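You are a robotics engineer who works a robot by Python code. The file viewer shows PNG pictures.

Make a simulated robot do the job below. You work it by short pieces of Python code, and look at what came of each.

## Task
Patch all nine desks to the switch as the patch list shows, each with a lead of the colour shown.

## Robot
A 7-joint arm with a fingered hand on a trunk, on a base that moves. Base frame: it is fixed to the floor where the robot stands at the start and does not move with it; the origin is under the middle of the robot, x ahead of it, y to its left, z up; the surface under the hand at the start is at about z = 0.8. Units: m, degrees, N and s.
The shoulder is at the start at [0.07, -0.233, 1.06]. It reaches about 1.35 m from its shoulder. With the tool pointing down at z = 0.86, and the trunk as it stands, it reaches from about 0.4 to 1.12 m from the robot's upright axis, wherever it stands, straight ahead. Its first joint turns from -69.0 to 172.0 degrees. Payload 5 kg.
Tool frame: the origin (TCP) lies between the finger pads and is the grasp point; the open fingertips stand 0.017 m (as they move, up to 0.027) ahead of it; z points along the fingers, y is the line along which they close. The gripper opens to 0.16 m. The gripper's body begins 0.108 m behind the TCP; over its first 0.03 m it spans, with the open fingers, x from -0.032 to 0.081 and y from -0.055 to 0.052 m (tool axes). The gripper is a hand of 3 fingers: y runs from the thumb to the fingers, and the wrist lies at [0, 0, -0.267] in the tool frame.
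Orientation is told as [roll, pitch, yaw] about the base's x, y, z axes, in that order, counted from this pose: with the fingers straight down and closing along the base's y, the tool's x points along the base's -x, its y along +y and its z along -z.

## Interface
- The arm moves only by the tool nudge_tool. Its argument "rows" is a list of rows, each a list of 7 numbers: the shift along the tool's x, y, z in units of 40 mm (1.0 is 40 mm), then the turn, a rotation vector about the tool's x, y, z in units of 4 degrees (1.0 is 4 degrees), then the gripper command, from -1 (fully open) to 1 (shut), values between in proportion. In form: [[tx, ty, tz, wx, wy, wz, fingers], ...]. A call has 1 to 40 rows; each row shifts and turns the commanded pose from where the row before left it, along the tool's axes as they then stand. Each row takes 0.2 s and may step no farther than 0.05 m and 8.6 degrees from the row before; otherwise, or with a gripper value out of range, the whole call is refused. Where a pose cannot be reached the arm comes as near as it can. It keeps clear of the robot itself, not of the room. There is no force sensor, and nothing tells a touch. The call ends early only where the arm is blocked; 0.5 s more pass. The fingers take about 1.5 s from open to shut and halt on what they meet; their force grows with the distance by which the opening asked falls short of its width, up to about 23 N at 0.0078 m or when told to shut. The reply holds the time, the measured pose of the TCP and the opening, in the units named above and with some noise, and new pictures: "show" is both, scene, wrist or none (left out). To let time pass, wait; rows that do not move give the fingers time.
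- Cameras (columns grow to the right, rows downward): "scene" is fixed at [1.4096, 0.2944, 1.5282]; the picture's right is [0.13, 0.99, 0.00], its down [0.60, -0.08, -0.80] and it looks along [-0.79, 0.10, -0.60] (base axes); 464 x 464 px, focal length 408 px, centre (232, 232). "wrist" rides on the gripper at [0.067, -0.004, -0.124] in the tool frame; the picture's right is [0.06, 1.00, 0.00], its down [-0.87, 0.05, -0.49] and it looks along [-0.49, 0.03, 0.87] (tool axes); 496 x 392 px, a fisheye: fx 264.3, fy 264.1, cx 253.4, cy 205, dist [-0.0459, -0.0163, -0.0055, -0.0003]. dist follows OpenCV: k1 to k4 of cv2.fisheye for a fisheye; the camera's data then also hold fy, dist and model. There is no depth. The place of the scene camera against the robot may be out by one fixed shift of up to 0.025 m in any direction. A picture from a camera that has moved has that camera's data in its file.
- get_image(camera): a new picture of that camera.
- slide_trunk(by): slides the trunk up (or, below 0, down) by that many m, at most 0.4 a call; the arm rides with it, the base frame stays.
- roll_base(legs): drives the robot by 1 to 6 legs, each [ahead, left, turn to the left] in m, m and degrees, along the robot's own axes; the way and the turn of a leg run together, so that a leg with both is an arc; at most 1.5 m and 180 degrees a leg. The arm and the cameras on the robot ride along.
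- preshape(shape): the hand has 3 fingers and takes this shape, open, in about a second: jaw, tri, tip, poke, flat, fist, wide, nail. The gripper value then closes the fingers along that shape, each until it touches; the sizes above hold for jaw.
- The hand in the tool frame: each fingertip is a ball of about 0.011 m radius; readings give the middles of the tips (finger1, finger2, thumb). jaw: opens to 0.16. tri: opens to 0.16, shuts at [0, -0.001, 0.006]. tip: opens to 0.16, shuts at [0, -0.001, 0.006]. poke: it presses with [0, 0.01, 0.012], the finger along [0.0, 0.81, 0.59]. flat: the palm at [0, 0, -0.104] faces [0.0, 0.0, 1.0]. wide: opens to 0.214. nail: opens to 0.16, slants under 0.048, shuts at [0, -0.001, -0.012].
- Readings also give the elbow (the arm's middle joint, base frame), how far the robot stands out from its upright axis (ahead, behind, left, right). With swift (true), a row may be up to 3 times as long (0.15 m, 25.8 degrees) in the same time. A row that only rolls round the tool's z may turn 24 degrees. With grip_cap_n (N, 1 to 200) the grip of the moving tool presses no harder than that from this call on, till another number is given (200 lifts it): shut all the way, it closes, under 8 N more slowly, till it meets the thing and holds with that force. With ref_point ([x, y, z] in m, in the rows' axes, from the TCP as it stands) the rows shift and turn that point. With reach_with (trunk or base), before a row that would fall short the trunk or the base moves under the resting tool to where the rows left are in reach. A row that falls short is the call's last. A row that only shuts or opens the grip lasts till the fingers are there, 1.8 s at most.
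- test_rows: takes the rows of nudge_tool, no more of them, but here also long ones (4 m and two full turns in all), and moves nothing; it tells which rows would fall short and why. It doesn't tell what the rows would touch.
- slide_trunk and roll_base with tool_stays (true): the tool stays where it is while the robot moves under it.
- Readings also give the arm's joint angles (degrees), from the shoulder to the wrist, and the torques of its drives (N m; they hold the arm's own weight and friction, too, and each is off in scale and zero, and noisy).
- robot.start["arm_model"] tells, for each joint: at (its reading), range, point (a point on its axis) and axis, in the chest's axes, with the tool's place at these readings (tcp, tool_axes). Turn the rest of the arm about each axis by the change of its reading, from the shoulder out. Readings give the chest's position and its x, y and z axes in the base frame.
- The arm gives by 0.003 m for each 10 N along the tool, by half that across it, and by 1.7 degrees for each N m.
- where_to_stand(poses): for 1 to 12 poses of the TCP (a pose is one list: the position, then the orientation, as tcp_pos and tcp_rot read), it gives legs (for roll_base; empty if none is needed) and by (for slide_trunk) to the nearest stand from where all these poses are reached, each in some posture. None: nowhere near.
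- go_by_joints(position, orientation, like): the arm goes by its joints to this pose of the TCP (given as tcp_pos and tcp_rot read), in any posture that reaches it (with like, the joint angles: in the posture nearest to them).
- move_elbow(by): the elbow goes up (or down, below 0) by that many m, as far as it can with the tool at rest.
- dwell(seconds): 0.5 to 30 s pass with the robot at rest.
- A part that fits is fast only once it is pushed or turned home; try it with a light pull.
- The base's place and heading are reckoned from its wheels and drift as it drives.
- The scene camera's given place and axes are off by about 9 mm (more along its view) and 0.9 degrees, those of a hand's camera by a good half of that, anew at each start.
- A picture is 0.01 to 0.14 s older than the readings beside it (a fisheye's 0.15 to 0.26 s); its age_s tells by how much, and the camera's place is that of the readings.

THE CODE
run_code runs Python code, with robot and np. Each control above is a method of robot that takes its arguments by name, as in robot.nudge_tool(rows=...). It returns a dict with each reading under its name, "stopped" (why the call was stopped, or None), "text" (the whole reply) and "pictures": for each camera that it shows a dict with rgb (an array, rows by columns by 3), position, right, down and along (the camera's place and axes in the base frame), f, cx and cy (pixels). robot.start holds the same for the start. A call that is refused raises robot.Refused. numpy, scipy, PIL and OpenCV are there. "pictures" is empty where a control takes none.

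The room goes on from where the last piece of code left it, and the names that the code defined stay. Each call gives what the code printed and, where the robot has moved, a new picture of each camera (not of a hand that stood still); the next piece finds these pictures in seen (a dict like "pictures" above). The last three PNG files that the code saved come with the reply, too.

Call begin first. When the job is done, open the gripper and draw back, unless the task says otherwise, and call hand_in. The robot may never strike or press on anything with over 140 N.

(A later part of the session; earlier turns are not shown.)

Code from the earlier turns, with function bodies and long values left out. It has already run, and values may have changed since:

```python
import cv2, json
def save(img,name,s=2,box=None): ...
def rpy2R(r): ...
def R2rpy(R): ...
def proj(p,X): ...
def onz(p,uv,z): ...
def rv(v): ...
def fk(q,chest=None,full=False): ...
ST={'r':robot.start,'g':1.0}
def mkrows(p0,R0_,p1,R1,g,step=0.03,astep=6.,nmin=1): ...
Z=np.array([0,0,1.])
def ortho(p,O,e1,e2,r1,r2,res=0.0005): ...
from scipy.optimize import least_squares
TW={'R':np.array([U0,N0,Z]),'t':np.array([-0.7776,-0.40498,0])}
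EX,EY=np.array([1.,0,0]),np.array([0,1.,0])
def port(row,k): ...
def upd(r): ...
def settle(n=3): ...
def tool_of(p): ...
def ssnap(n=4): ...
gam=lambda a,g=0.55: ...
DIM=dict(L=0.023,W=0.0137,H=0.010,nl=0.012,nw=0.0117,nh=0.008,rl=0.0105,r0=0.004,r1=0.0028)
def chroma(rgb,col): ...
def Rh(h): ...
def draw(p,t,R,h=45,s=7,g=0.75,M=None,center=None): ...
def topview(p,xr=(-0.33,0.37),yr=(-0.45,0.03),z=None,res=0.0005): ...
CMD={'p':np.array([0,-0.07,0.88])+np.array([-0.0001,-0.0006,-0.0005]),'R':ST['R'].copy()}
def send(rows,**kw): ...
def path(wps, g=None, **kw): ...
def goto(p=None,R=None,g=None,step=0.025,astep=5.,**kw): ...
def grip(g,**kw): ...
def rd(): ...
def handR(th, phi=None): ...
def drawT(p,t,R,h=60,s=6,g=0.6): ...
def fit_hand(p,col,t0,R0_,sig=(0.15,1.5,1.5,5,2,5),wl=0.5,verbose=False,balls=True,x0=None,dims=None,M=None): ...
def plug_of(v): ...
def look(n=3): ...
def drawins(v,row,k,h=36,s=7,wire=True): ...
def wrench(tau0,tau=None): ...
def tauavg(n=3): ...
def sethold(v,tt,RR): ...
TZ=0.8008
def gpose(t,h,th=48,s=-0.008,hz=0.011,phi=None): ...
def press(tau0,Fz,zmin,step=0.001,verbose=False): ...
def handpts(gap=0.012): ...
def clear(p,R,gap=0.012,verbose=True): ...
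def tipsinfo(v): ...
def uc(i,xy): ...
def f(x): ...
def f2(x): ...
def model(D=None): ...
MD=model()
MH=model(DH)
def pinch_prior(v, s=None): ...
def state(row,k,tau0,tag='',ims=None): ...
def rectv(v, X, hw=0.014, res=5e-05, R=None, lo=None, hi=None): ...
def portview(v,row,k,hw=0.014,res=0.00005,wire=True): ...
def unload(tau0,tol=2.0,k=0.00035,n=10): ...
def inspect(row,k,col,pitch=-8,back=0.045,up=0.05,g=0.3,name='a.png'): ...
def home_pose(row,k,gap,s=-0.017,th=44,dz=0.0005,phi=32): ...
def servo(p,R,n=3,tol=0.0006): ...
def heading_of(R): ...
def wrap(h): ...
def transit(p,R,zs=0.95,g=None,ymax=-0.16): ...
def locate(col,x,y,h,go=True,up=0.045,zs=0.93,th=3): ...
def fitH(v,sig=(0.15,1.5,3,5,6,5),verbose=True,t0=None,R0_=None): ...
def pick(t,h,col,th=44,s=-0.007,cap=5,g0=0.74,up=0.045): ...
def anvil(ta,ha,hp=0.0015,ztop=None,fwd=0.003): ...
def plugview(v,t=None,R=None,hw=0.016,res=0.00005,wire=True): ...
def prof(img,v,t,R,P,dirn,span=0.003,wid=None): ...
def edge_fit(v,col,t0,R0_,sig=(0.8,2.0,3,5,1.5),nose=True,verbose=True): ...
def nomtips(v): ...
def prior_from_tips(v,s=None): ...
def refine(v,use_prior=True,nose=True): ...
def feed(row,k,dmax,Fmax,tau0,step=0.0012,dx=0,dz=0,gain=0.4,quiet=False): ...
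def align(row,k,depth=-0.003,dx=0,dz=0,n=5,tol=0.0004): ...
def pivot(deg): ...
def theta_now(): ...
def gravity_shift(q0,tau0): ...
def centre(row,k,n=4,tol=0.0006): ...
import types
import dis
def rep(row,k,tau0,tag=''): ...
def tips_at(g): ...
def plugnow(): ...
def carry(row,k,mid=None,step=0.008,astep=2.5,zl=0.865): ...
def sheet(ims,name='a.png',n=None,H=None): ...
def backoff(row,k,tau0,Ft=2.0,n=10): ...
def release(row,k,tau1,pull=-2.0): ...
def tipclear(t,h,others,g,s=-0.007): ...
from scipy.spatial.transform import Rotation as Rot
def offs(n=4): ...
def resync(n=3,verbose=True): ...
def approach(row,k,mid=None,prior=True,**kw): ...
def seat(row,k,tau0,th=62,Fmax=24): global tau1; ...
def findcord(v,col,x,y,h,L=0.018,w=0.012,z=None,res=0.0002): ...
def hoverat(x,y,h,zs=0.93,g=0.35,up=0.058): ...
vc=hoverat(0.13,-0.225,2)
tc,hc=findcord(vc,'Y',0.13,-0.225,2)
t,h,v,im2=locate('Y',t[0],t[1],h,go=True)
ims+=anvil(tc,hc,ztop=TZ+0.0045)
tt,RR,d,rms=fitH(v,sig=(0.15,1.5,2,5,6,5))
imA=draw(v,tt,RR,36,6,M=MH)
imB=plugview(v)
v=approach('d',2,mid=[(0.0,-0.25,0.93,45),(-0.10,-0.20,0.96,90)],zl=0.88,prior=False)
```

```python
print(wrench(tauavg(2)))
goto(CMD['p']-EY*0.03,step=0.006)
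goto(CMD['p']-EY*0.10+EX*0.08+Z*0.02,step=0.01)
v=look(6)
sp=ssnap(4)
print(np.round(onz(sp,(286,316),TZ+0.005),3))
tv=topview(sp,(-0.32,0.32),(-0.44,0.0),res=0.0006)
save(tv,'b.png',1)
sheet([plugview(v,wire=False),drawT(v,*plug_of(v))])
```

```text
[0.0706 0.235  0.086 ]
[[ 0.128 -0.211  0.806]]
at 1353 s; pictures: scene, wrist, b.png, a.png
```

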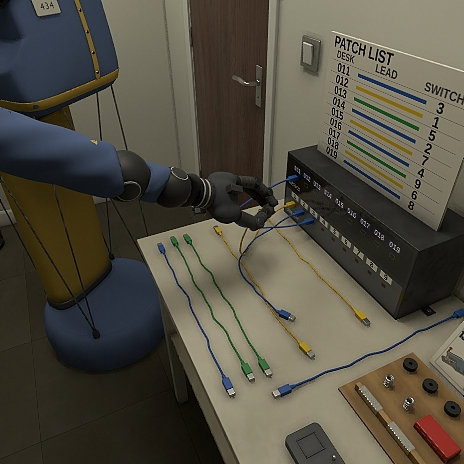

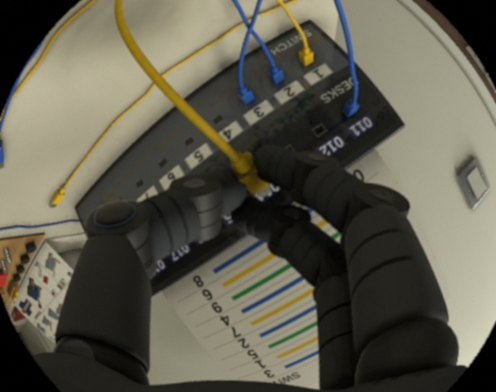

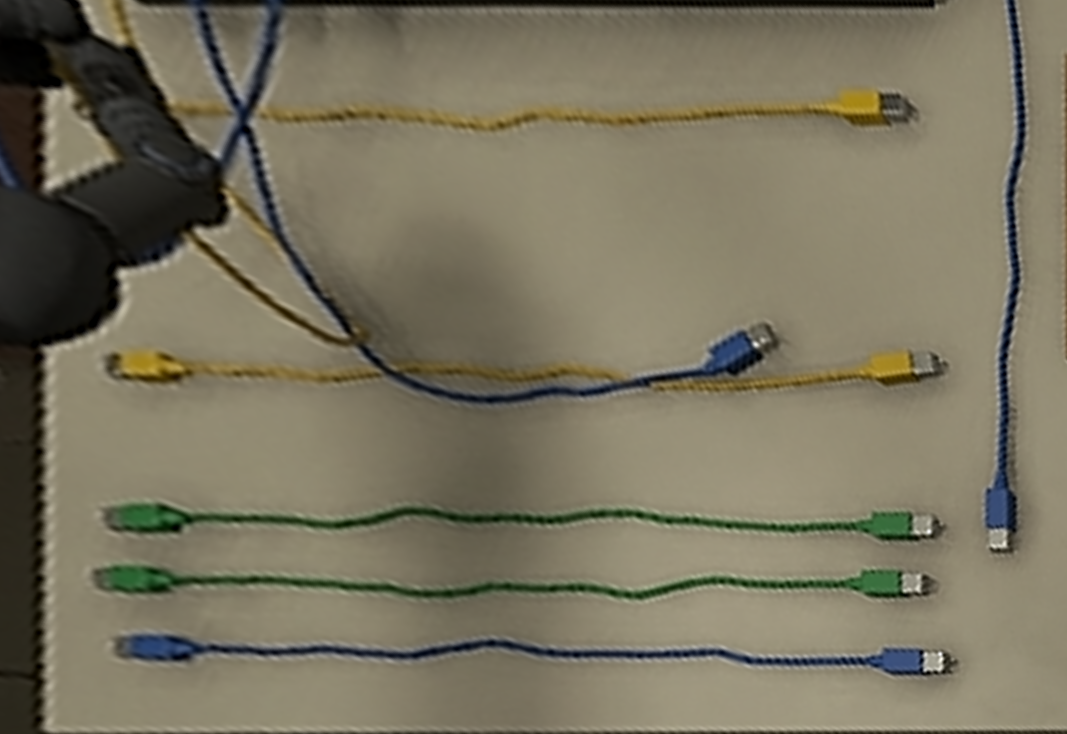

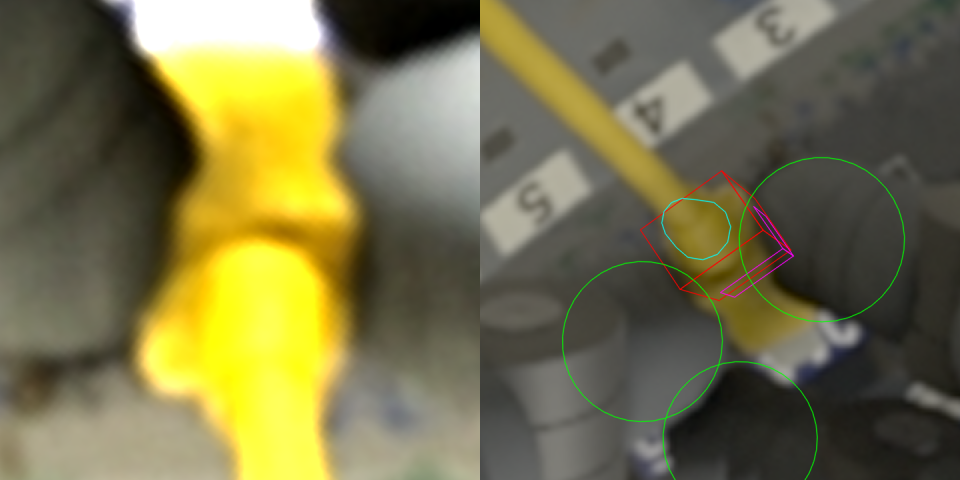

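```python
pg,Rg=gpose(np.array([0.07,-0.125,TZ+0.0049]),15,44,-0.007)
path([(np.array([0.0,-0.17,0.95]),Rh(50)@handR(44),0.01,3),(pg+Z*0.04,Rg,0.008,3)])
v=settle(10)
T=tool_of(v); 
res=[]
Rp0=Rh(15)
tips=np.array(v['tips']); print(tips)
m=(tips[0]+tips[2])/2 if np.abs(tips).max()>0.1 else T[0]+T[1]@((tips[0]+tips[2])/2)
for roll in (-90,-60,-30,0,30,60):
  for pit in (-25,-10):
    R0=Rp0@rv(np.radians([0,pit,0]))@rv(np.radians([roll,0,0]))
    t0=m+Rp0@rv(np.radians([0,pit,0]))@np.array([0.006,0,-0.003])
    tt,RR,d,rms=fit_hand(v,'Y',t0,R0,sig=(2,2,3,15,10,8),verbose=False)
    e=Rot.from_matrix(Rp0.T@RR).as_euler('xyz',degrees=True)
    res.append((rms,tt,RR)); print(roll,pit,round(rms,3),np.round(e,1),np.round((tt-m)@Rp0*1000,1))
res.sort(key=lambda r:r[0])
sheet([draw(v,r[1],r[2],40,6,M=MH) for r in res[:3]]+[draw(v,res[0][1],res[0][2],40,6,M=[])])
```

```text
[[ 0.015   0.0129  0.0067]
 [-0.0146  0.0035  0.0037]
 [-0.0004 -0.0106  0.0048]]
-90 -25 0.459 [-90.7 -10.3   4.4] [ 6.8  1.2 -2.5]
-90 -10 0.399 [-84.3  -1.    4.5] [ 6.8  1.2 -5. ]
-60 -25 0.341 [-40.9   6.2   0.4] [ 6.6  0.2 -6.5]
-60 -10 0.337 [-42.2   6.9  -0.5] [ 6.6 -0.  -6.7]
-30 -25 0.369 [-39.3   1.9   3.2] [ 7.2  0.8 -5.8]
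-30 -10 0.319 [-40.7   9.   -1.7] [ 6.8 -0.3 -7.2]
0 -25 0.387 [-16.1  -0.8   5.6] [ 7.3  1.5 -5.1]
0 -10 0.312 [-25.9  10.9   1.8] [ 6.7  0.8 -7.3]
30 -25 0.358 [14.7  5.6 -3.2] [ 9.2 -0.8 -7.5]
30 -10 0.346 [ 9.2  6.  -1.7] [ 7.9 -0.3 -6.9]
60 -25 0.471 [ 63.5 -13.3   3.1] [ 8.5  0.7 -2.5]
60 -10 0.449 [ 30.5 -10.7   5.8] [ 8.2  1.5 -3.1]
Traceback (most recent call last):
  File "code112", line 17, in <module>
    sheet([draw(v,r[1],r[2],40,6,M=MH) for r in res[:3]]+[draw(v,res[0][1],res[0][2],40,6,M=[])])
                                                          ~~~~^^^^^^^^^^^^^^^^^^^^^^^^^^^^^^^^^
  File "code28", line 48, in draw
    for f,n in M[k]:
               ~^^^
TypeError: list indices must be integers or slices, not str
at 1360 s; pictures: scene, wrist
```

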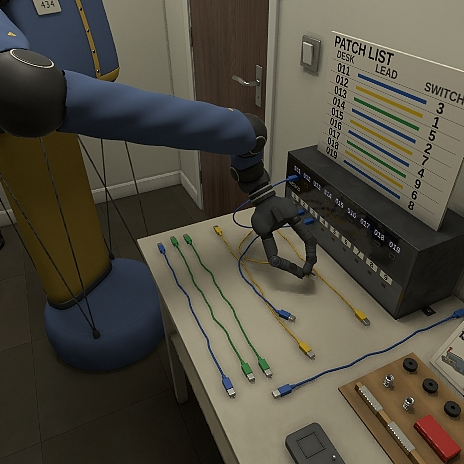

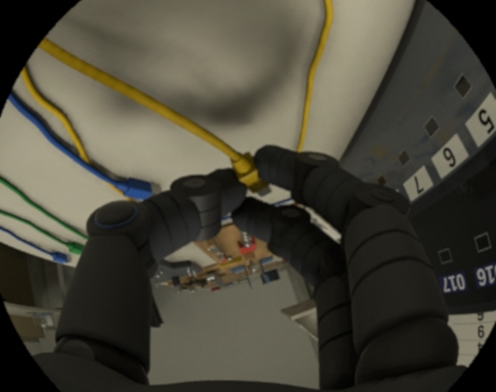

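```python
imH=draw(v,res[0][1],res[0][2],40,6,M=MH)
resync()
tau0=tauavg(3)
goto(pg+Z*0.014,Rg,step=0.005)
for i in range(10):
    F=wrench(tau0,tauavg(2)); zt=(ST['p']+ST['R']@np.array(ST['r']['fingertips'][2]))[2]-TZ
    print('%.1f'%(zt*1000),np.round(F,1),end='; ')
    if F[2]<-3 or zt<0.016: break
    goto(CMD['p']-Z*0.0015,step=0.001)
grip(0.76)
goto(CMD['p']+Z*0.03,step=0.006)
t,h,v,im2=locate('Y',0.07,-0.125,15,go=True)
tv=topview(v,(-0.02,0.2),(-0.26,-0.04),res=0.0003)
sheet([imH,im2,tv],H=600)
```

```text
resync [-3.1 -0.4  1.3] [-72.19 130.64  98.8 ]
NOTE ['out of reach, approached as far as the arm can: row 15 (row 15: joint 6 at its end (1 is at the shoulder); short by 0.001 m and 5.0 degrees)']
RESYNC [ 2.1803 -8.2678 33.3152]
63.2 [ 0.9 -1.7 -4.9]; RESYNC [ -6.1782  17.4451 -35.8   ]
STOPPED stopped in row 2: the arm was blocked; the commanded pose is now the measured one
NOTE ['stopped in row 2: the arm was blocked; the commanded pose is now the measured one']
RESYNC [-17.5488   3.647    0.1983]
Traceback (most recent call last):
  File "code113", line 12, in <module>
    t,h,v,im2=locate('Y',0.07,-0.125,15,go=True)
              ~~~~~~^^^^^^^^^^^^^^^^^^^^^^^^^^^^
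  File "code76", line 16, in locate
    if go: transit(p,R,zs=zs,g=0.35)
           ~~~~~~~^^^^^^^^^^^^^^^^^^
  File "code76", line 13, in transit
    if ST['bad']: raise RuntimeError('transit fell short')
                  ^^^^^^^^^^^^^^^^^^^^^^^^^^^^^^^^^^^^^^^^
RuntimeError: transit fell short
at 1372 s; pictures: scene, wrist
```

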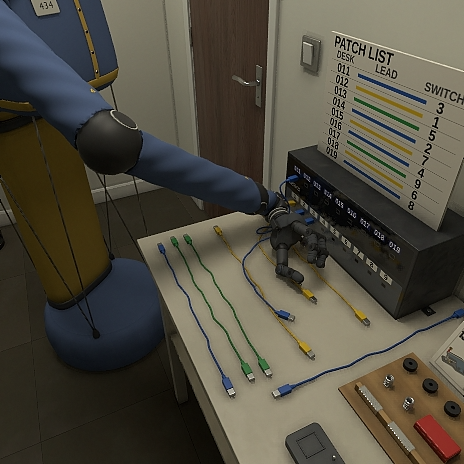

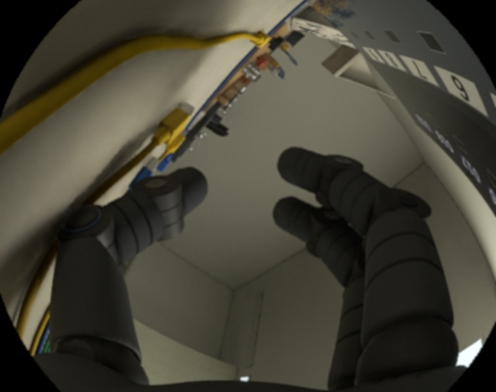

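```python
def gl(code):
    s=set(i.argval for i in dis.get_instructions(code) if i.opname=='LOAD_GLOBAL')
    for c in code.co_consts:
        if isinstance(c,types.CodeType): s|=gl(c)
    return s
use={}
for n_,f_ in list(globals().items()):
    if isinstance(f_,types.FunctionType) and f_.__code__.co_filename.startswith('code'):
        for g_ in gl(f_.__code__):
            if g_ in globals() and not callable(globals()[g_]) and not isinstance(globals()[g_],types.ModuleType):
                use.setdefault(g_,[]).append(n_)
for k_,v_ in use.items(): print(k_,v_[:7])
R0=np.diag([-1.,1,-1])
print(rpy2R([0,0,0]))
print(ST['r']['text'])
```

```text
R0 ['rpy2R', 'R2rpy']
JA ['fk', 'fkb']
JP ['fk', 'fkb']
ST ['fk', 'upd', 'st', 'snap', 'test', 'rel', 'register']
AM ['fk', 'fkb']
JAT ['fk', 'fkb']
KNOWN ['upd', 'send']
TW ['upd', 'st', 'snap', 'register', 'wrench']
HE0_t ['snap', 'cal', 'camat']
HE ['snap', 'cal', 'solve', 'camat']
HE0_R ['snap', 'cal', 'camat']
VIEWS ['snap', 'approach']
robot ['snap', 'test', 'settle', 'rel', 'ssnap', 'send', 'tauavg']
U ['W', 'uvn']
Z ['W', 'patch', 'gather', 'solve', 'plugR', 'ppatch', 'register']
N ['W', 'uvn']
CAL ['calv', 'gather', 'solve', 'camat', 'hover']
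PL ['plane', 'solve']
TPL ['gather']
FE ['gather', 'solve']
names ['solve']
JR ['ik']
RES ['z2', 'u2', 'ring', 'mospatch']
HET ['tool_of', 'hover']
HER ['tool_of', 'hover']
FR ['mospatch', 'ppatch', 'localize']
G ['mospatch']
EX ['ppatch', 'topview', 'inspect', 'handR', 'edge_fit', 'pivot']
FT ['localize']
FEAT ['localize']
SC ['ssnap']
DIM ['model', 'layers', 'fit_table', 'inspect', 'fit_hand', 'home_pose', 'anvil']
MD ['layers', 'draw', 'inspect']
BG ['chroma']
COL ['chroma', 'chroma2', 'fit_hand']
TZ ['fit_table', 'topview', 'grasp_pose', 'gpose', 'hover', 'locate', 'anvil']
EY ['topview', 'inspect', 'handR', 'feed', 'portview', 'edge_fit', 'backoff']
N0 ['old2new']
U0 ['old2new']
ob ['f']
Lh ['f']
Wh ['f']
SV ['f', 'uc', 'f2']
Hh ['f']
CMD ['send', 'path', 'err', 'rd', 'press', 'pick', 'align']
PINCH ['grasp_pose']
pg ['rd']
PC ['gpose', 'home_pose']
PHI ['gpose']
TH_ ['handR']
F1_ ['handR']
HOLD ['hand_for', 'plug_of', 'sethold', 'pick', 'tipsinfo', 'pinch_prior', 'align']
TIP ['ins_pose', 'fit_hand', 'tiperr', 'align', 'state', 'plugview', 'edge_fit']
DH ['fit_hand', 'plugview', 'edge_fit']
MH ['fit_hand', 'drawins', 'pick', 'anvil']
bo ['f2']
EB ['edge_fit']
tau1 ['seat']
[[-1.  0.  0.]
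 [ 0.  1.  0.]
 [ 0.  0. -1.]]
time: 1372.1
tcp_pos: [0.7004, 0.5414, 0.8644]
tcp_rot: [88.9, -38.3, -81.5]
finger_gap: 0.0363
shape: jaw
fingertips: [[0.0148, 0.0261, 0.0061], [-0.0151, 0.0247, 0.0066], [0.0001, -0.0334, 0.0049]]
joint angles: [65.1, 14.4, -114.5, 71.7, -0.7, -111.3, 90.7]
joint torques: [65.92, -24.14, 30.41, 1.96, 6.35, 2.03, 0.38]
elbow: [0.6384, 0.1423, 1.1762]
joints allow a turn about the tool's z of: [110.0, -300.0]
trunk travel left (down, up): [-0.815, 0.125]
robot x, y, heading: [0.0436, -0.1448, 56.5]
stands out: [0.974, 0.28, 0.28, 0.444]
chest position: [0.0516, -0.1423, 1.4233]
chest axes: [[0.5525, 0.8335, -0.0024], [-0.8335, 0.5525, 0.0045], [0.0051, -0.0005, 1.0]]
stopped in row 2: the arm was blocked; the commanded pose is now the measured one
at 1372 s; pictures: none, as the robot has not moved
```

```python
import copy
_PROT={k_:copy.deepcopy(globals()[k_]) for k_ in ['R0','Z','EX','EY','TZ','TIP','PC','PHI','TH_','F1_','HET','HER','HE0_t','HE0_R','RES']}
_PID={k_:id(globals()[k_]) for k_ in ['JA','JP','AM','JAT','KNOWN','TW','HE','FR','G','FT','FEAT','SC','DIM','MD','BG','COL','DH','MH','EB','ST','CMD','HOLD','VIEWS']}
_PFN={n_:f_ for n_,f_ in globals().items() if isinstance(f_,types.FunctionType) and not n_.startswith('_') and n_ not in ('f','f_','f2','fn')}
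def guard():
    g=globals()
    for k,v in _PROT.items():
        if np.shape(g[k])!=np.shape(v) or not np.allclose(g[k],v): raise RuntimeError('global changed: '+k)
    for k,v in _PID.items():
        if id(g[k])!=v: raise RuntimeError('global rebound: '+k)
    for k in _PFN:
        if not callable(g[k]): raise RuntimeError('function overwritten: '+k)
_send0=send
def send(rows,**kw):
    guard()
    if ST.get('halt'): raise RuntimeError('halted after a stop; clear ST[halt]')
    r=_send0(rows,**kw)
    if ST['bad']:
        ST['halt']=True; raise RuntimeError('move fell short or was stopped')
    return r
def resync(n=3,verbose=True):
    guard()
    dp,dr=offs(n)
    if np.linalg.norm(dr)>np.radians(3) or np.linalg.norm(dp)>0.015: raise RuntimeError('resync too large %s %s'%(dp,np.degrees(dr)))
    CMD['p']=CMD['p']+dp; CMD['R']=rv(dr)@CMD['R']
    if verbose: print('resync',np.round(dp*1000,1),np.round(np.degrees(dr),2))
upd(robot.dwell(seconds=0.5))
print(ST['p'],ST['R'],sep='\n')
for nm_,q_ in dict(wrist=(0,0,-0.267),cam=(0.067,-0.004,-0.124),camx=(0.081,0,-0.124),palm=(0,0,-0.108),thumb=(0,-0.033,0.005),f1=(0.015,0.026,0.006)).items():
    print(nm_,np.round(ST['p']+ST['R']@np.array(q_),3))
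print('elbow',TW['R']@np.array(ST['r']['elbow'])+TW['t'])
print(fk(ST['r']['joint angles']))
sp=ssnap(6)
save(sp['rgb'],'a.png',5,(200,150,380,330))
```

```text
[ 0.0629 -0.1223  0.8608]
[[ 0.1607  0.1361  0.9776]
 [ 0.7747  0.5963 -0.2104]
 [-0.6115  0.7912 -0.0097]]
wrist [-0.198 -0.066  0.863]
cam [-0.048 -0.047  0.818]
camx [-0.045 -0.033  0.812]
palm [-0.043 -0.1    0.862]
thumb [ 0.063 -0.143  0.835]
f1 [ 0.075 -0.096  0.872]
elbow [-0.1271 -0.4721  1.1729]
(array([0.6965, 0.5362, 0.8646]), array([[-0.0981, -0.0656,  0.993 ],
       [ 0.7876,  0.6049,  0.1177],
       [-0.6083,  0.7937, -0.0076]]))
at 1373 s; pictures: scene, wrist, a.png
```

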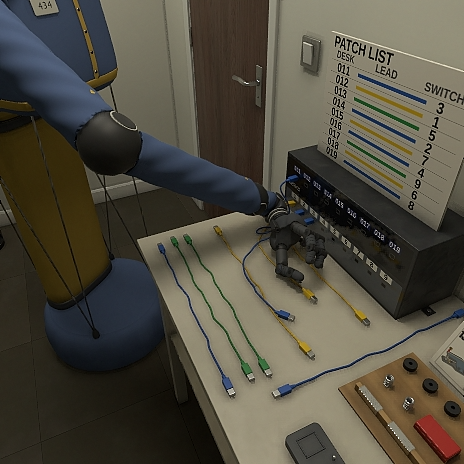

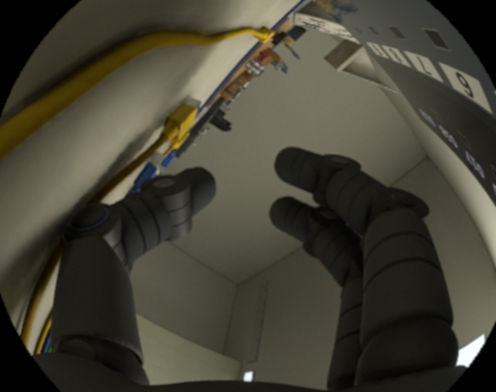

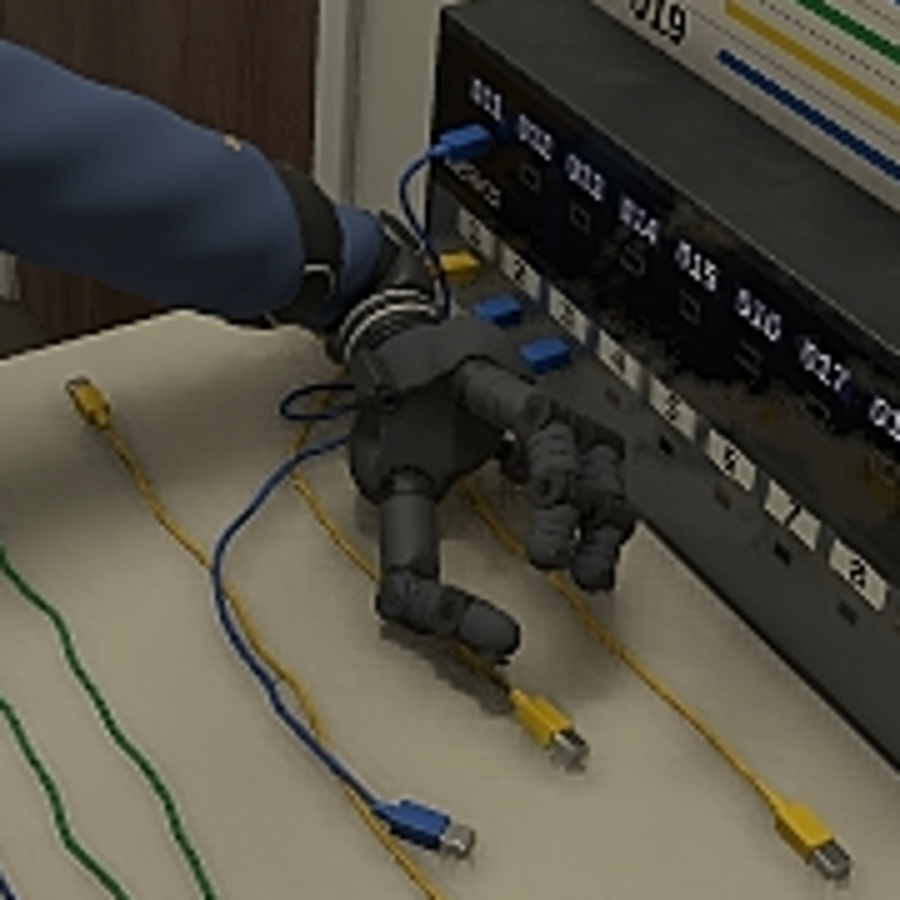

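```python
ps=[];Rs=[]
for i in range(4):
    upd(robot.dwell(seconds=0.5)); ps.append(ST['p']); Rs.append(ST['R'])
CMD['p']=np.mean(ps,0); CMD['R']=Rot.from_matrix(np.array(Rs)).mean().as_matrix()
ST['bad']=False
rows_=mkrows(CMD['p'],CMD['R'],CMD['p']+np.array([0,-0.06,0.04]),CMD['R'],ST['g'],0.01,5)
print(ST['g'],robot.test_rows(rows=[list(map(float,r)) for r in rows_])['text'])
goto(CMD['p']+np.array([0,-0.012,0.008]),step=0.002)
print(ST['r']['joint torques'],ST['p']-CMD['p'])
goto(CMD['p']+np.array([0,-0.028,0.017]),step=0.004)
print(ST['r']['joint torques'],ST['p']-CMD['p'],ST['r']['joint angles'])
sp=ssnap(4)
save(sp['rgb'],'a.png',5,(200,150,380,330))
```

```text
0.35 would fall short: row 6, 8 (row 6: joint 6 at its end (1 is at the shoulder); short by 0.003 m and 0.0 degrees; the last pose is in reach with the trunk moved by 0.05 m; with reach_with the robot looks for a place from which the rows are in reach)
fingertips at the last pose, as now bent (base frame): [[0.718, 0.512, 0.912], [0.722, 0.488, 0.93], [0.724, 0.469, 0.879]]
[50.22, -1.67, 13.43, 2.77, 1.77, -0.32, -0.01] [0.0003 0.0064 0.0018]
[52.01, -0.27, 14.11, 2.53, 1.09, -0.88, -0.18] [-0.0006  0.0046 -0.0027] [67.5, 17.5, -118.0, 77.9, 0.3, -115.9, 94.1]
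at 1380 s; pictures: scene, wrist, a.png
```

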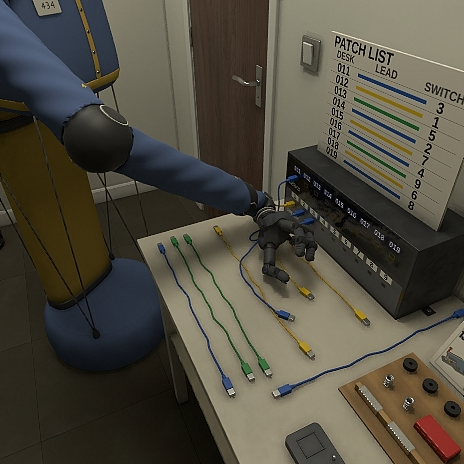

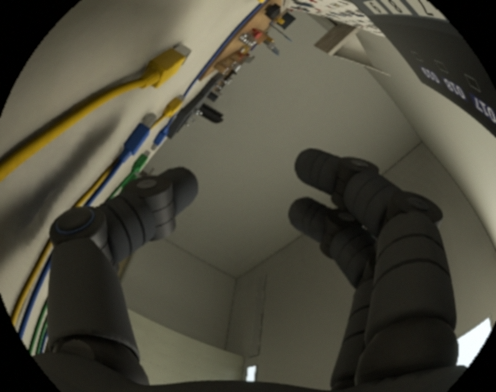

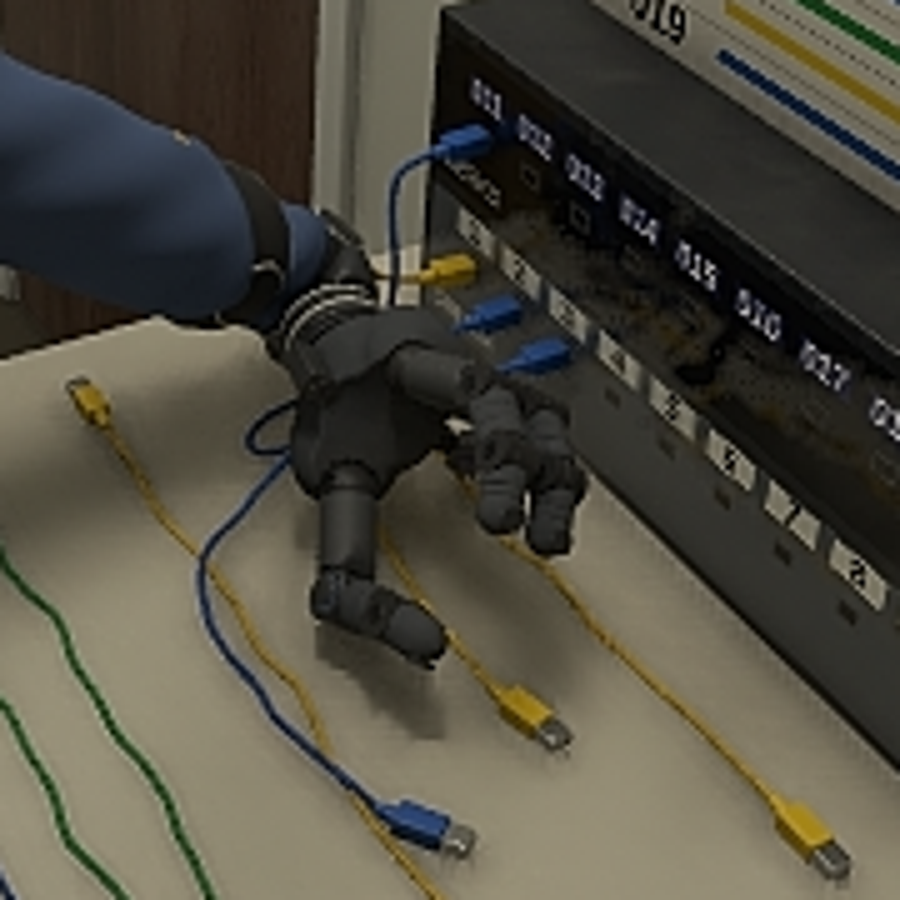

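```python
def tst(wps):
    p,R=CMD['p'],CMD['R']; rows=[]
    for w in wps:
        rows+=list(mkrows(p,R,w[0],w[1],ST['g'],0.05,8)); p,R=w[0],w[1]
    print(len(rows),robot.test_rows(rows=[list(map(float,r)) for r in rows[:40]])['text'])
w1=(CMD['p']+np.array([0,-0.005,0.03]),rv(np.radians([0,20,0]))@CMD['R'])
w2=(CMD['p']+np.array([0,-0.02,0.08]),rv(np.radians([0,35,0]))@CMD['R'])
w3_=(np.array([0.07,-0.19,0.98]),Rh(10)@handR(30))
tst([w1,w2,w3_])
for w in (w1,w2,w3_): print(np.round(w[0]+w[1]@np.array([0,0,-0.267]),3),np.round(w[0]+w[1]@np.array([0.081,0,-0.124]),3))
```

```text
12 every row is in reach
fingertips at the last pose, as now bent (base frame): [[0.708, 0.512, 0.977], [0.735, 0.512, 0.99], [0.731, 0.441, 0.965]]
[-0.183 -0.112  1.007] [-0.057 -0.079  0.907]
[-0.152 -0.127  1.117] [-0.055 -0.094  0.988]
[-0.06  -0.224  1.211] [-0.059 -0.183  1.052]
at 1380 s; pictures: scene, wrist
```

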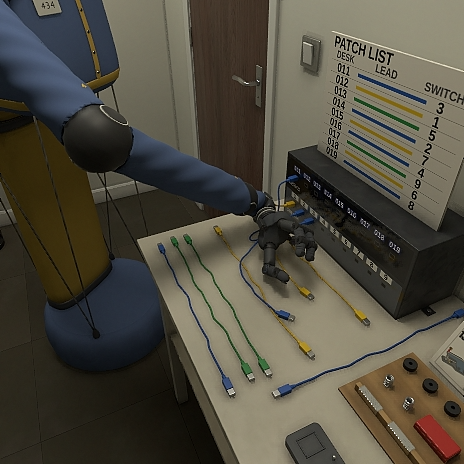

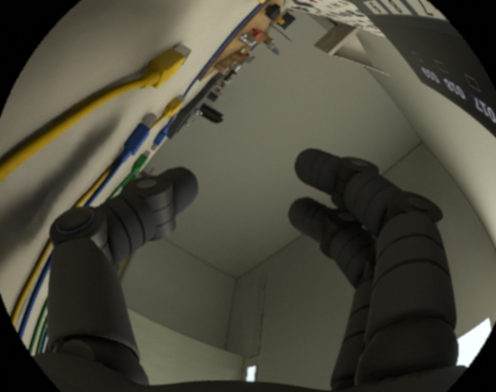

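```python
path([(w1[0],w1[1],0.004,1.5)])
sp=ssnap(4)
save(sp['rgb'],'a.png',5,(200,150,380,330))
```

```text
at 1383 s; pictures: scene, wrist, a.png
```

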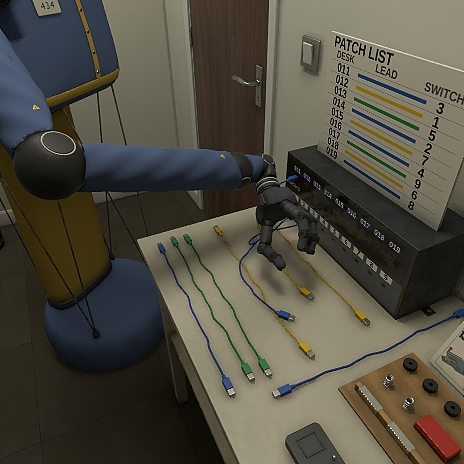

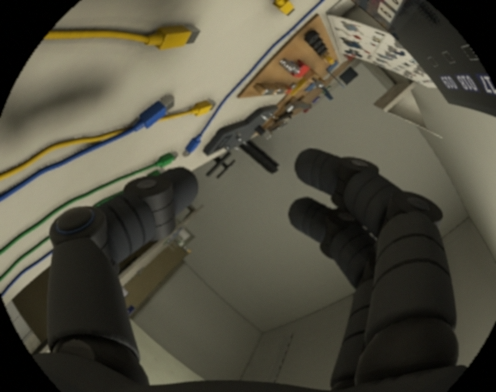

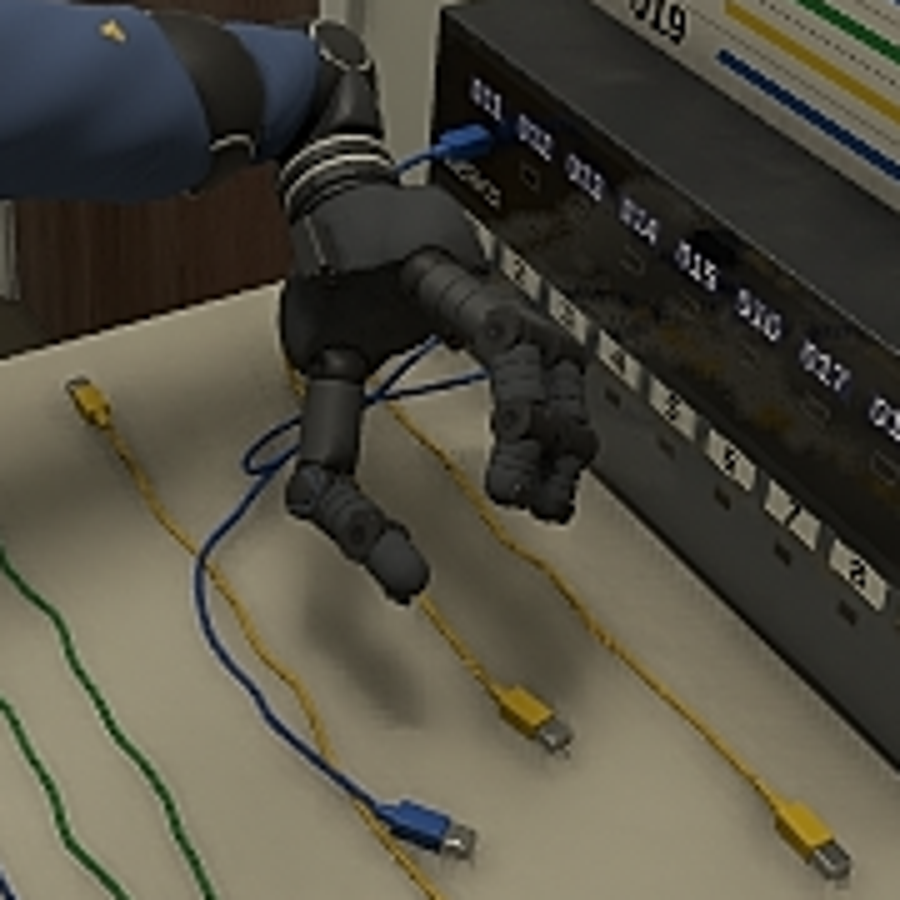

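```python
path([(w2[0],w2[1],0.008,2.5),(w3_[0],w3_[1],0.012,3)])
resync()
print(ST['r']['joint angles'],ST['r']['elbow'])
path([(np.array([0.0,-0.12,1.02]),Rh(90)@handR(15),0.02,4)])
v=look(6); print(v.get('nf'),(tool_of(v)[0]-ST['p'])*1000,np.degrees(Rot.from_matrix(tool_of(v)[1]@ST['R'].T).as_rotvec()))
print(ST['r']['joint angles'],ST['r']['elbow'])
sp=ssnap(6)
save(sp['rgb'],'a.png',5,(200,150,380,330))
```

```text
Traceback (most recent call last):
  File "code119", line 2, in <module>
    resync()
    ~~~~~~^^
  File "code115", line 24, in resync
    if np.linalg.norm(dr)>np.radians(3) or np.linalg.norm(dp)>0.015: raise RuntimeError('resync too large %s %s'%(dp,np.degrees(dr)))
                                                                     ^^^^^^^^^^^^^^^^^^^^^^^^^^^^^^^^^^^^^^^^^^^^^^^^^^^^^^^^^^^^^^^^
RuntimeError: resync too large [-0.0042  0.0025 -0.0016] [ 1.2263 -2.7677  0.1534]
at 1390 s; pictures: scene, wrist
```

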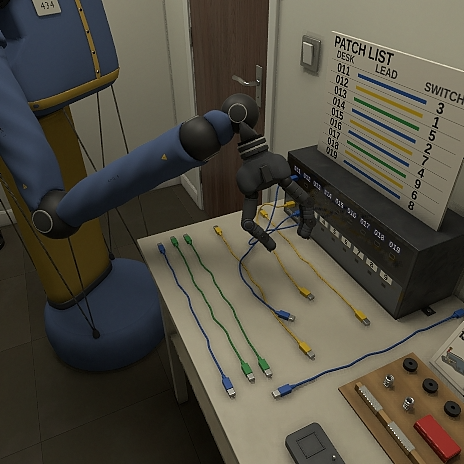

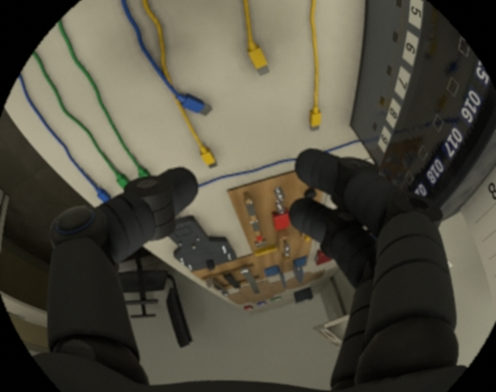

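```python
dp_,dr_=offs(4)
CMD['p']=CMD['p']+dp_; CMD['R']=rv(dr_)@CMD['R']
print(ST['r']['joint angles'],ST['r']['elbow'],TW['R']@np.array(ST['r']['elbow'])+TW['t'])
print([ (j['range']) for j in robot.start['arm_model']['joints']] if 'joints' in robot.start['arm_model'] else robot.start['arm_model'])
r_=robot.move_elbow(by=0.2); upd(r_)
print(r_['text'])
```

```text
[25.5, 11.9, -16.0, 104.7, -10.1, -99.3, -14.0] [0.5161, -0.043, 0.9416] [-0.2998 -0.6113  0.9412]
{'at': [152.84, -9.0, -100.13, 79.06, -83.68, 64.57, 85.88], 'range': [[-66.0, 170.0], [-23.0, 147.0], [-147.0, 147.0], [2.0, 144.0], [-84.0, 84.0], [-115.0, 115.0], [-172.0, 172.0]], 'point': [[0.0668, -0.145, 0.0008], [0.0668, -0.2329, 0.0008], [0.1423, -0.2065, 0.1491], [0.3218, -0.1082, 0.4869], [0.41, 0.3081, 0.5013], [0.4951, 0.3021, 0.4613], [0.4953, 0.3021, 0.4063]], 'axis': [[0.0, -1.0, 0.0003], [0.8911, -0.0001, -0.4538], [0.4482, 0.1567, 0.8801], [-0.8897, 0.1738, 0.4222], [0.4236, -0.0306, 0.9053], [0.0713, 0.9975, 0.0003], [0.0052, 0.0, -1.0]], 'slides': [False, False, False, False, False, False, False], 'tcp': [0.4965, 0.3021, 0.1946], 'tool_axes': [[-1.0, -0.0005, -0.0052], [-0.0005, 1.0, 0.0], [0.0052, 0.0, -1.0]]}
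NOTE ['out of reach, approached as far as the arm can: row 1']
time: 1394.5
tcp_pos: [0.7245, 0.4772, 0.978]
tcp_rot: [18.4, -28.4, -0.4]
finger_gap: 0.0519
shape: jaw
fingertips: [[0.0148, 0.0352, 0.0058], [-0.0142, 0.0358, 0.007], [0.0003, -0.0383, 0.0046]]
joint angles: [45.1, 27.7, -58.8, 98.7, 83.3, -109.3, -68.8]
joint torques: [46.49, 8.38, 14.26, 10.42, 0.12, 1.28, -0.14]
elbow: [0.6787, -0.0281, 1.0784]
out of reach, approached as far as the arm can: row 1
trunk travel left (down, up): [-0.815, 0.125]
robot x, y, heading: [0.0439, -0.145, 56.4]
stands out: [0.951, 0.28, 0.28, 0.565]
chest position: [0.0517, -0.1393, 1.4249]
chest axes: [[0.5539, 0.8326, -0.0046], [-0.8326, 0.5539, 0.0033], [0.0053, 0.002, 1.0]]
at 1394 s; pictures: scene, wrist
```

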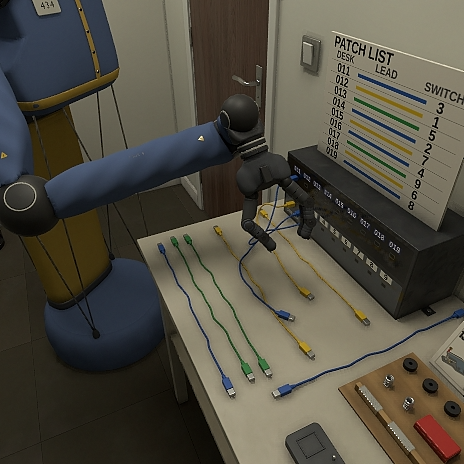

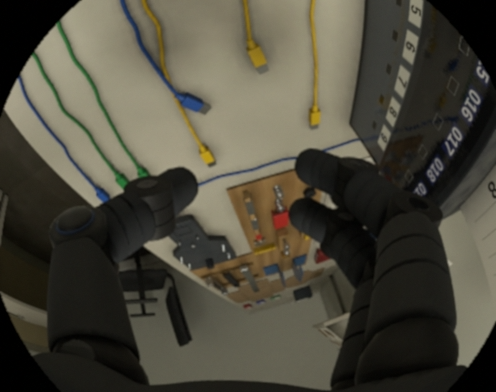

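```python
def hardsync(n=4):
    ps=[];Rs=[]
    for i in range(n):
        upd(robot.dwell(seconds=0.5)); ps.append(ST['p']); Rs.append(ST['R'])
    CMD['p']=np.mean(ps,0); CMD['R']=Rot.from_matrix(np.array(Rs)).mean().as_matrix(); ST['bad']=False; ST['halt']=False
hardsync()
r_=robot.move_elbow(by=-0.06); upd(r_); print(r_['joint angles'])
hardsync(2)
wA=(np.array([0.06,-0.30,1.06]),CMD['R'])
tst([wA])
wB=(np.array([0.06,-0.22,1.05]),Rh(90)@handR(55))
tst([wB])
```

```text
[36.7, 23.8, -45.0, 101.2, 62.0, -103.9, -58.6]
3 every row is in reach
fingertips at the last pose, as now bent (base frame): [[0.74, 0.404, 1.06], [0.767, 0.404, 1.073], [0.763, 0.333, 1.047]]
11 would fall short: row 10, 11 (row 10: the arm would meet the robot's body; short by 0.007 m and 7.0 degrees; another posture of the arm reaches the last pose; with reach_with the robot looks for a place from which the rows are in reach)
fingertips at the last pose, as now bent (base frame): [[0.691, 0.435, 1.051], [0.697, 0.455, 1.072], [0.763, 0.45, 1.035]]
at 1399 s; pictures: scene, wrist
```

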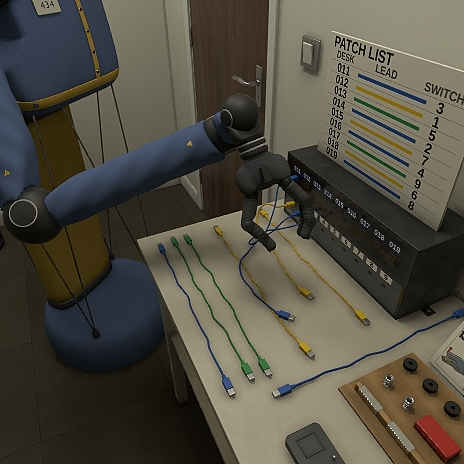

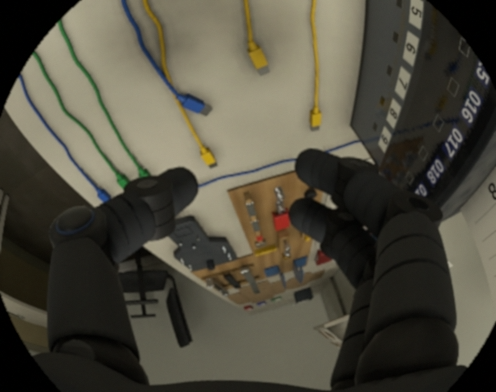

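```python
path([(wA[0],wA[1],0.015,3)])
def toB(p,R): return TW['R'].T@(p-TW['t']), TW['R'].T@R
def fkP(q):
    p,R=fk(q); return TW['R']@p+TW['t'],TW['R']@R
def ikP(p,R,q0):
    q0=np.array(q0,float)
    def fun(q):
        a,B=fkP(q); return np.r_[(a-p)*1000,np.degrees(Rot.from_matrix(B@R.T).as_rotvec())*3,(q-q0)*0.02]
    return least_squares(fun,q0).x
pB,RB=np.array([0.06,-0.24,1.08]),Rh(60)@handR(35)
qB=ikP(pB,RB,[56.5,41.1,-89.4,97.5,-7.7,-8.1,4.8]); print(np.round(qB,1))
qA=np.array(ST['r']['joint angles']); print(qA)
for s_ in np.linspace(0,1,11):
    a_,B_=fkP(qA+(qB-qA)*s_); print(np.round(a_,3),np.round(a_+B_@np.array([0,0,-0.267]),3))
```

```text
[ 83.2  57.1 -85.7 110.3 -57.3 -18.3  48.6]
[  36.7   35.9  -42.2  115.8   59.8 -114.7  -56.2]
[ 0.059 -0.301  1.063] [-0.082 -0.342  1.286]
[ 0.106 -0.28   1.12 ] [-0.086 -0.315  1.303]
[ 0.136 -0.246  1.178] [-0.089 -0.294  1.314]
[ 0.148 -0.204  1.225] [-0.091 -0.279  1.318]
[ 0.145 -0.16   1.255] [-0.09  -0.271  1.317]
[ 0.131 -0.122  1.262] [-0.085 -0.27   1.313]
[ 0.114 -0.099  1.246] [-0.075 -0.277  1.307]
[ 0.096 -0.096  1.212] [-0.062 -0.292  1.301]
[ 0.082 -0.119  1.167] [-0.045 -0.314  1.297]
[ 0.07  -0.168  1.12 ] [-0.027 -0.343  1.296]
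[ 0.06 -0.24  1.08] [-0.007 -0.378  1.299]
at 1401 s; pictures: scene, wrist
```

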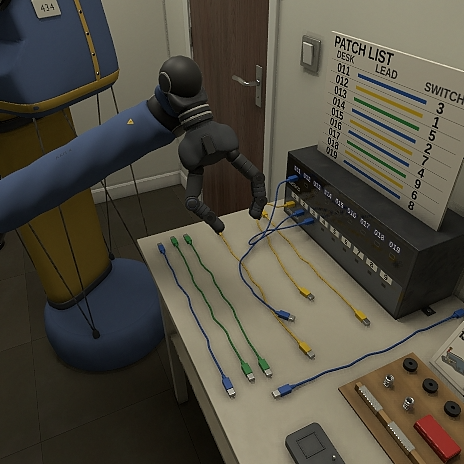

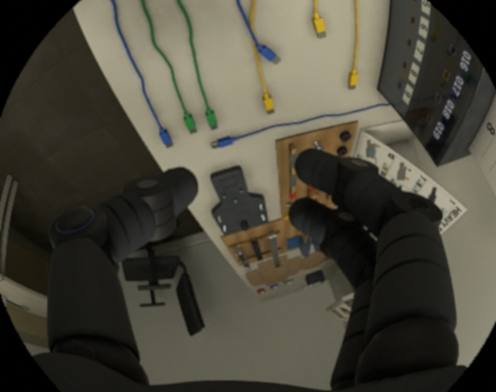

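```python
pB,RB=np.array([0.06,-0.26,1.08]),Rh(70)@handR(35)
qB=ikP(pB,RB,[70,50,-89.4,100,-30,-8.1,20]); print(np.round(qB,1))
pb_,Rb_=toB(pB,RB)
print(np.abs(rpy2R(R2rpy(Rb_))-Rb_).max())
r_=robot.go_by_joints(position=[float(x) for x in pb_],orientation=[float(x) for x in R2rpy(Rb_)],like=[float(x) for x in qB]); upd(r_)
print(r_['text'])
hardsync(4)
print(CMD['p']-pB)
```

```text
[ 83.9  60.3 -86.9 109.3 -54.3 -10.2  36.8]
2.220446049250313e-16
time: 1406.2
tcp_pos: [0.7428, 0.4063, 1.0801]
tcp_rot: [18.9, -30.4, 59.0]
finger_gap: 0.0521
shape: jaw
fingertips: [[0.0148, 0.0352, 0.0058], [-0.0142, 0.0358, 0.007], [0.0003, -0.0383, 0.0046]]
joint angles: [80.8, 60.5, -82.9, 109.7, -55.6, -11.0, 36.0]
joint torques: [41.18, 4.72, 19.46, 2.06, 2.17, 0.09, -0.13]
elbow: [0.8376, -0.2192, 1.377]
trunk travel left (down, up): [-0.81, 0.13]
robot x, y, heading: [0.0439, -0.145, 56.4]
stands out: [0.872, 0.28, 0.28, 0.799]
chest position: [0.0525, -0.1407, 1.4215]
chest axes: [[0.5538, 0.8326, -0.004], [-0.8326, 0.5539, 0.0052], [0.0065, 0.0005, 1.0]]
[ 0.0001  0.0005 -0.0002]
at 1408 s; pictures: scene, wrist
```

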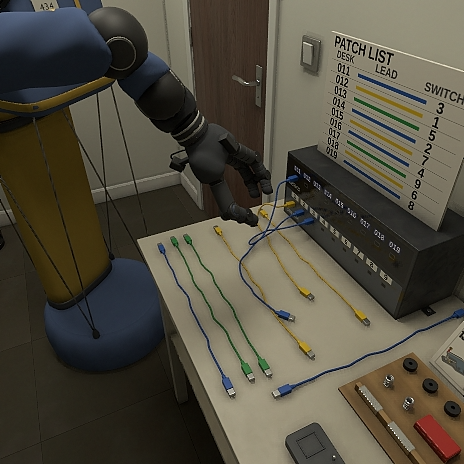

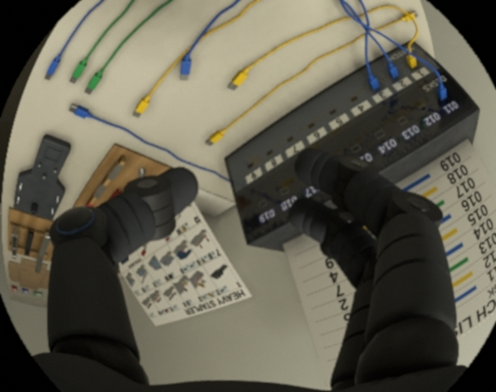

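```python
def gapview(v,row,k,col):
    t0=port(row,k)-EY*(DIM['L']/2)
    tt,RR,d,rms=fit_hand(v,col,t0,Rh(90),sig=(4,0.5,0.1,2,1,3),balls=True,M=MD,verbose=False)
    im=ortho(v,port(row,k)+Z*0.0049,EX,EY,(-0.015,0.015),(-0.04,0.008),0.0001)
    im=np.ascontiguousarray(gam(im,0.55).astype(np.uint8))
    for y_ in (0,-0.0235):
        yy=int((0.008-y_)/0.0001); cv2.line(im,(0,yy),(60,yy),(255,0,0),1); cv2.line(im,(240,yy),(300,yy),(255,0,0),1)
    cv2.putText(im,'%s%d'%(row,k),(5,25),cv2.FONT_HERSHEY_SIMPLEX,0.8,(255,255,255),2)
    print(row,k,'gap %.1f rms %.2f'%(-(tt[1]+DIM['L']/2)*1000,rms),end='; ')
    return im
path([(np.array([-0.09,-0.075,1.0]),rpy2R([0,-8,90]),0.02,4)],g=0.0)
resync()
v=look(8); print(v.get('nf'),(tool_of(v)[0]-ST['p'])*1000,np.degrees(Rot.from_matrix(tool_of(v)[1]@ST['R'].T).as_rotvec()))
sheet([gapview(v,*a) for a in [('s',1,'Y'),('s',2,'B'),('s',3,'B'),('d',1,'B')]])
save(gam(v['rgb'],0.7).astype(np.uint8),'b.png',3)
```

```text
resync [ 0.4 -0.2 -0.9] [-0.1  -0.4   0.03]
12 [-1.1529  0.2673  0.1952] [0.0141 0.0609 0.0337]
s 1 gap -0.7 rms 0.09; s 2 gap 1.3 rms 0.23; s 3 gap 0.8 rms 0.25; d 1 gap 2.9 rms 0.27;
at 1413 s; pictures: scene, wrist, a.png, b.png
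```

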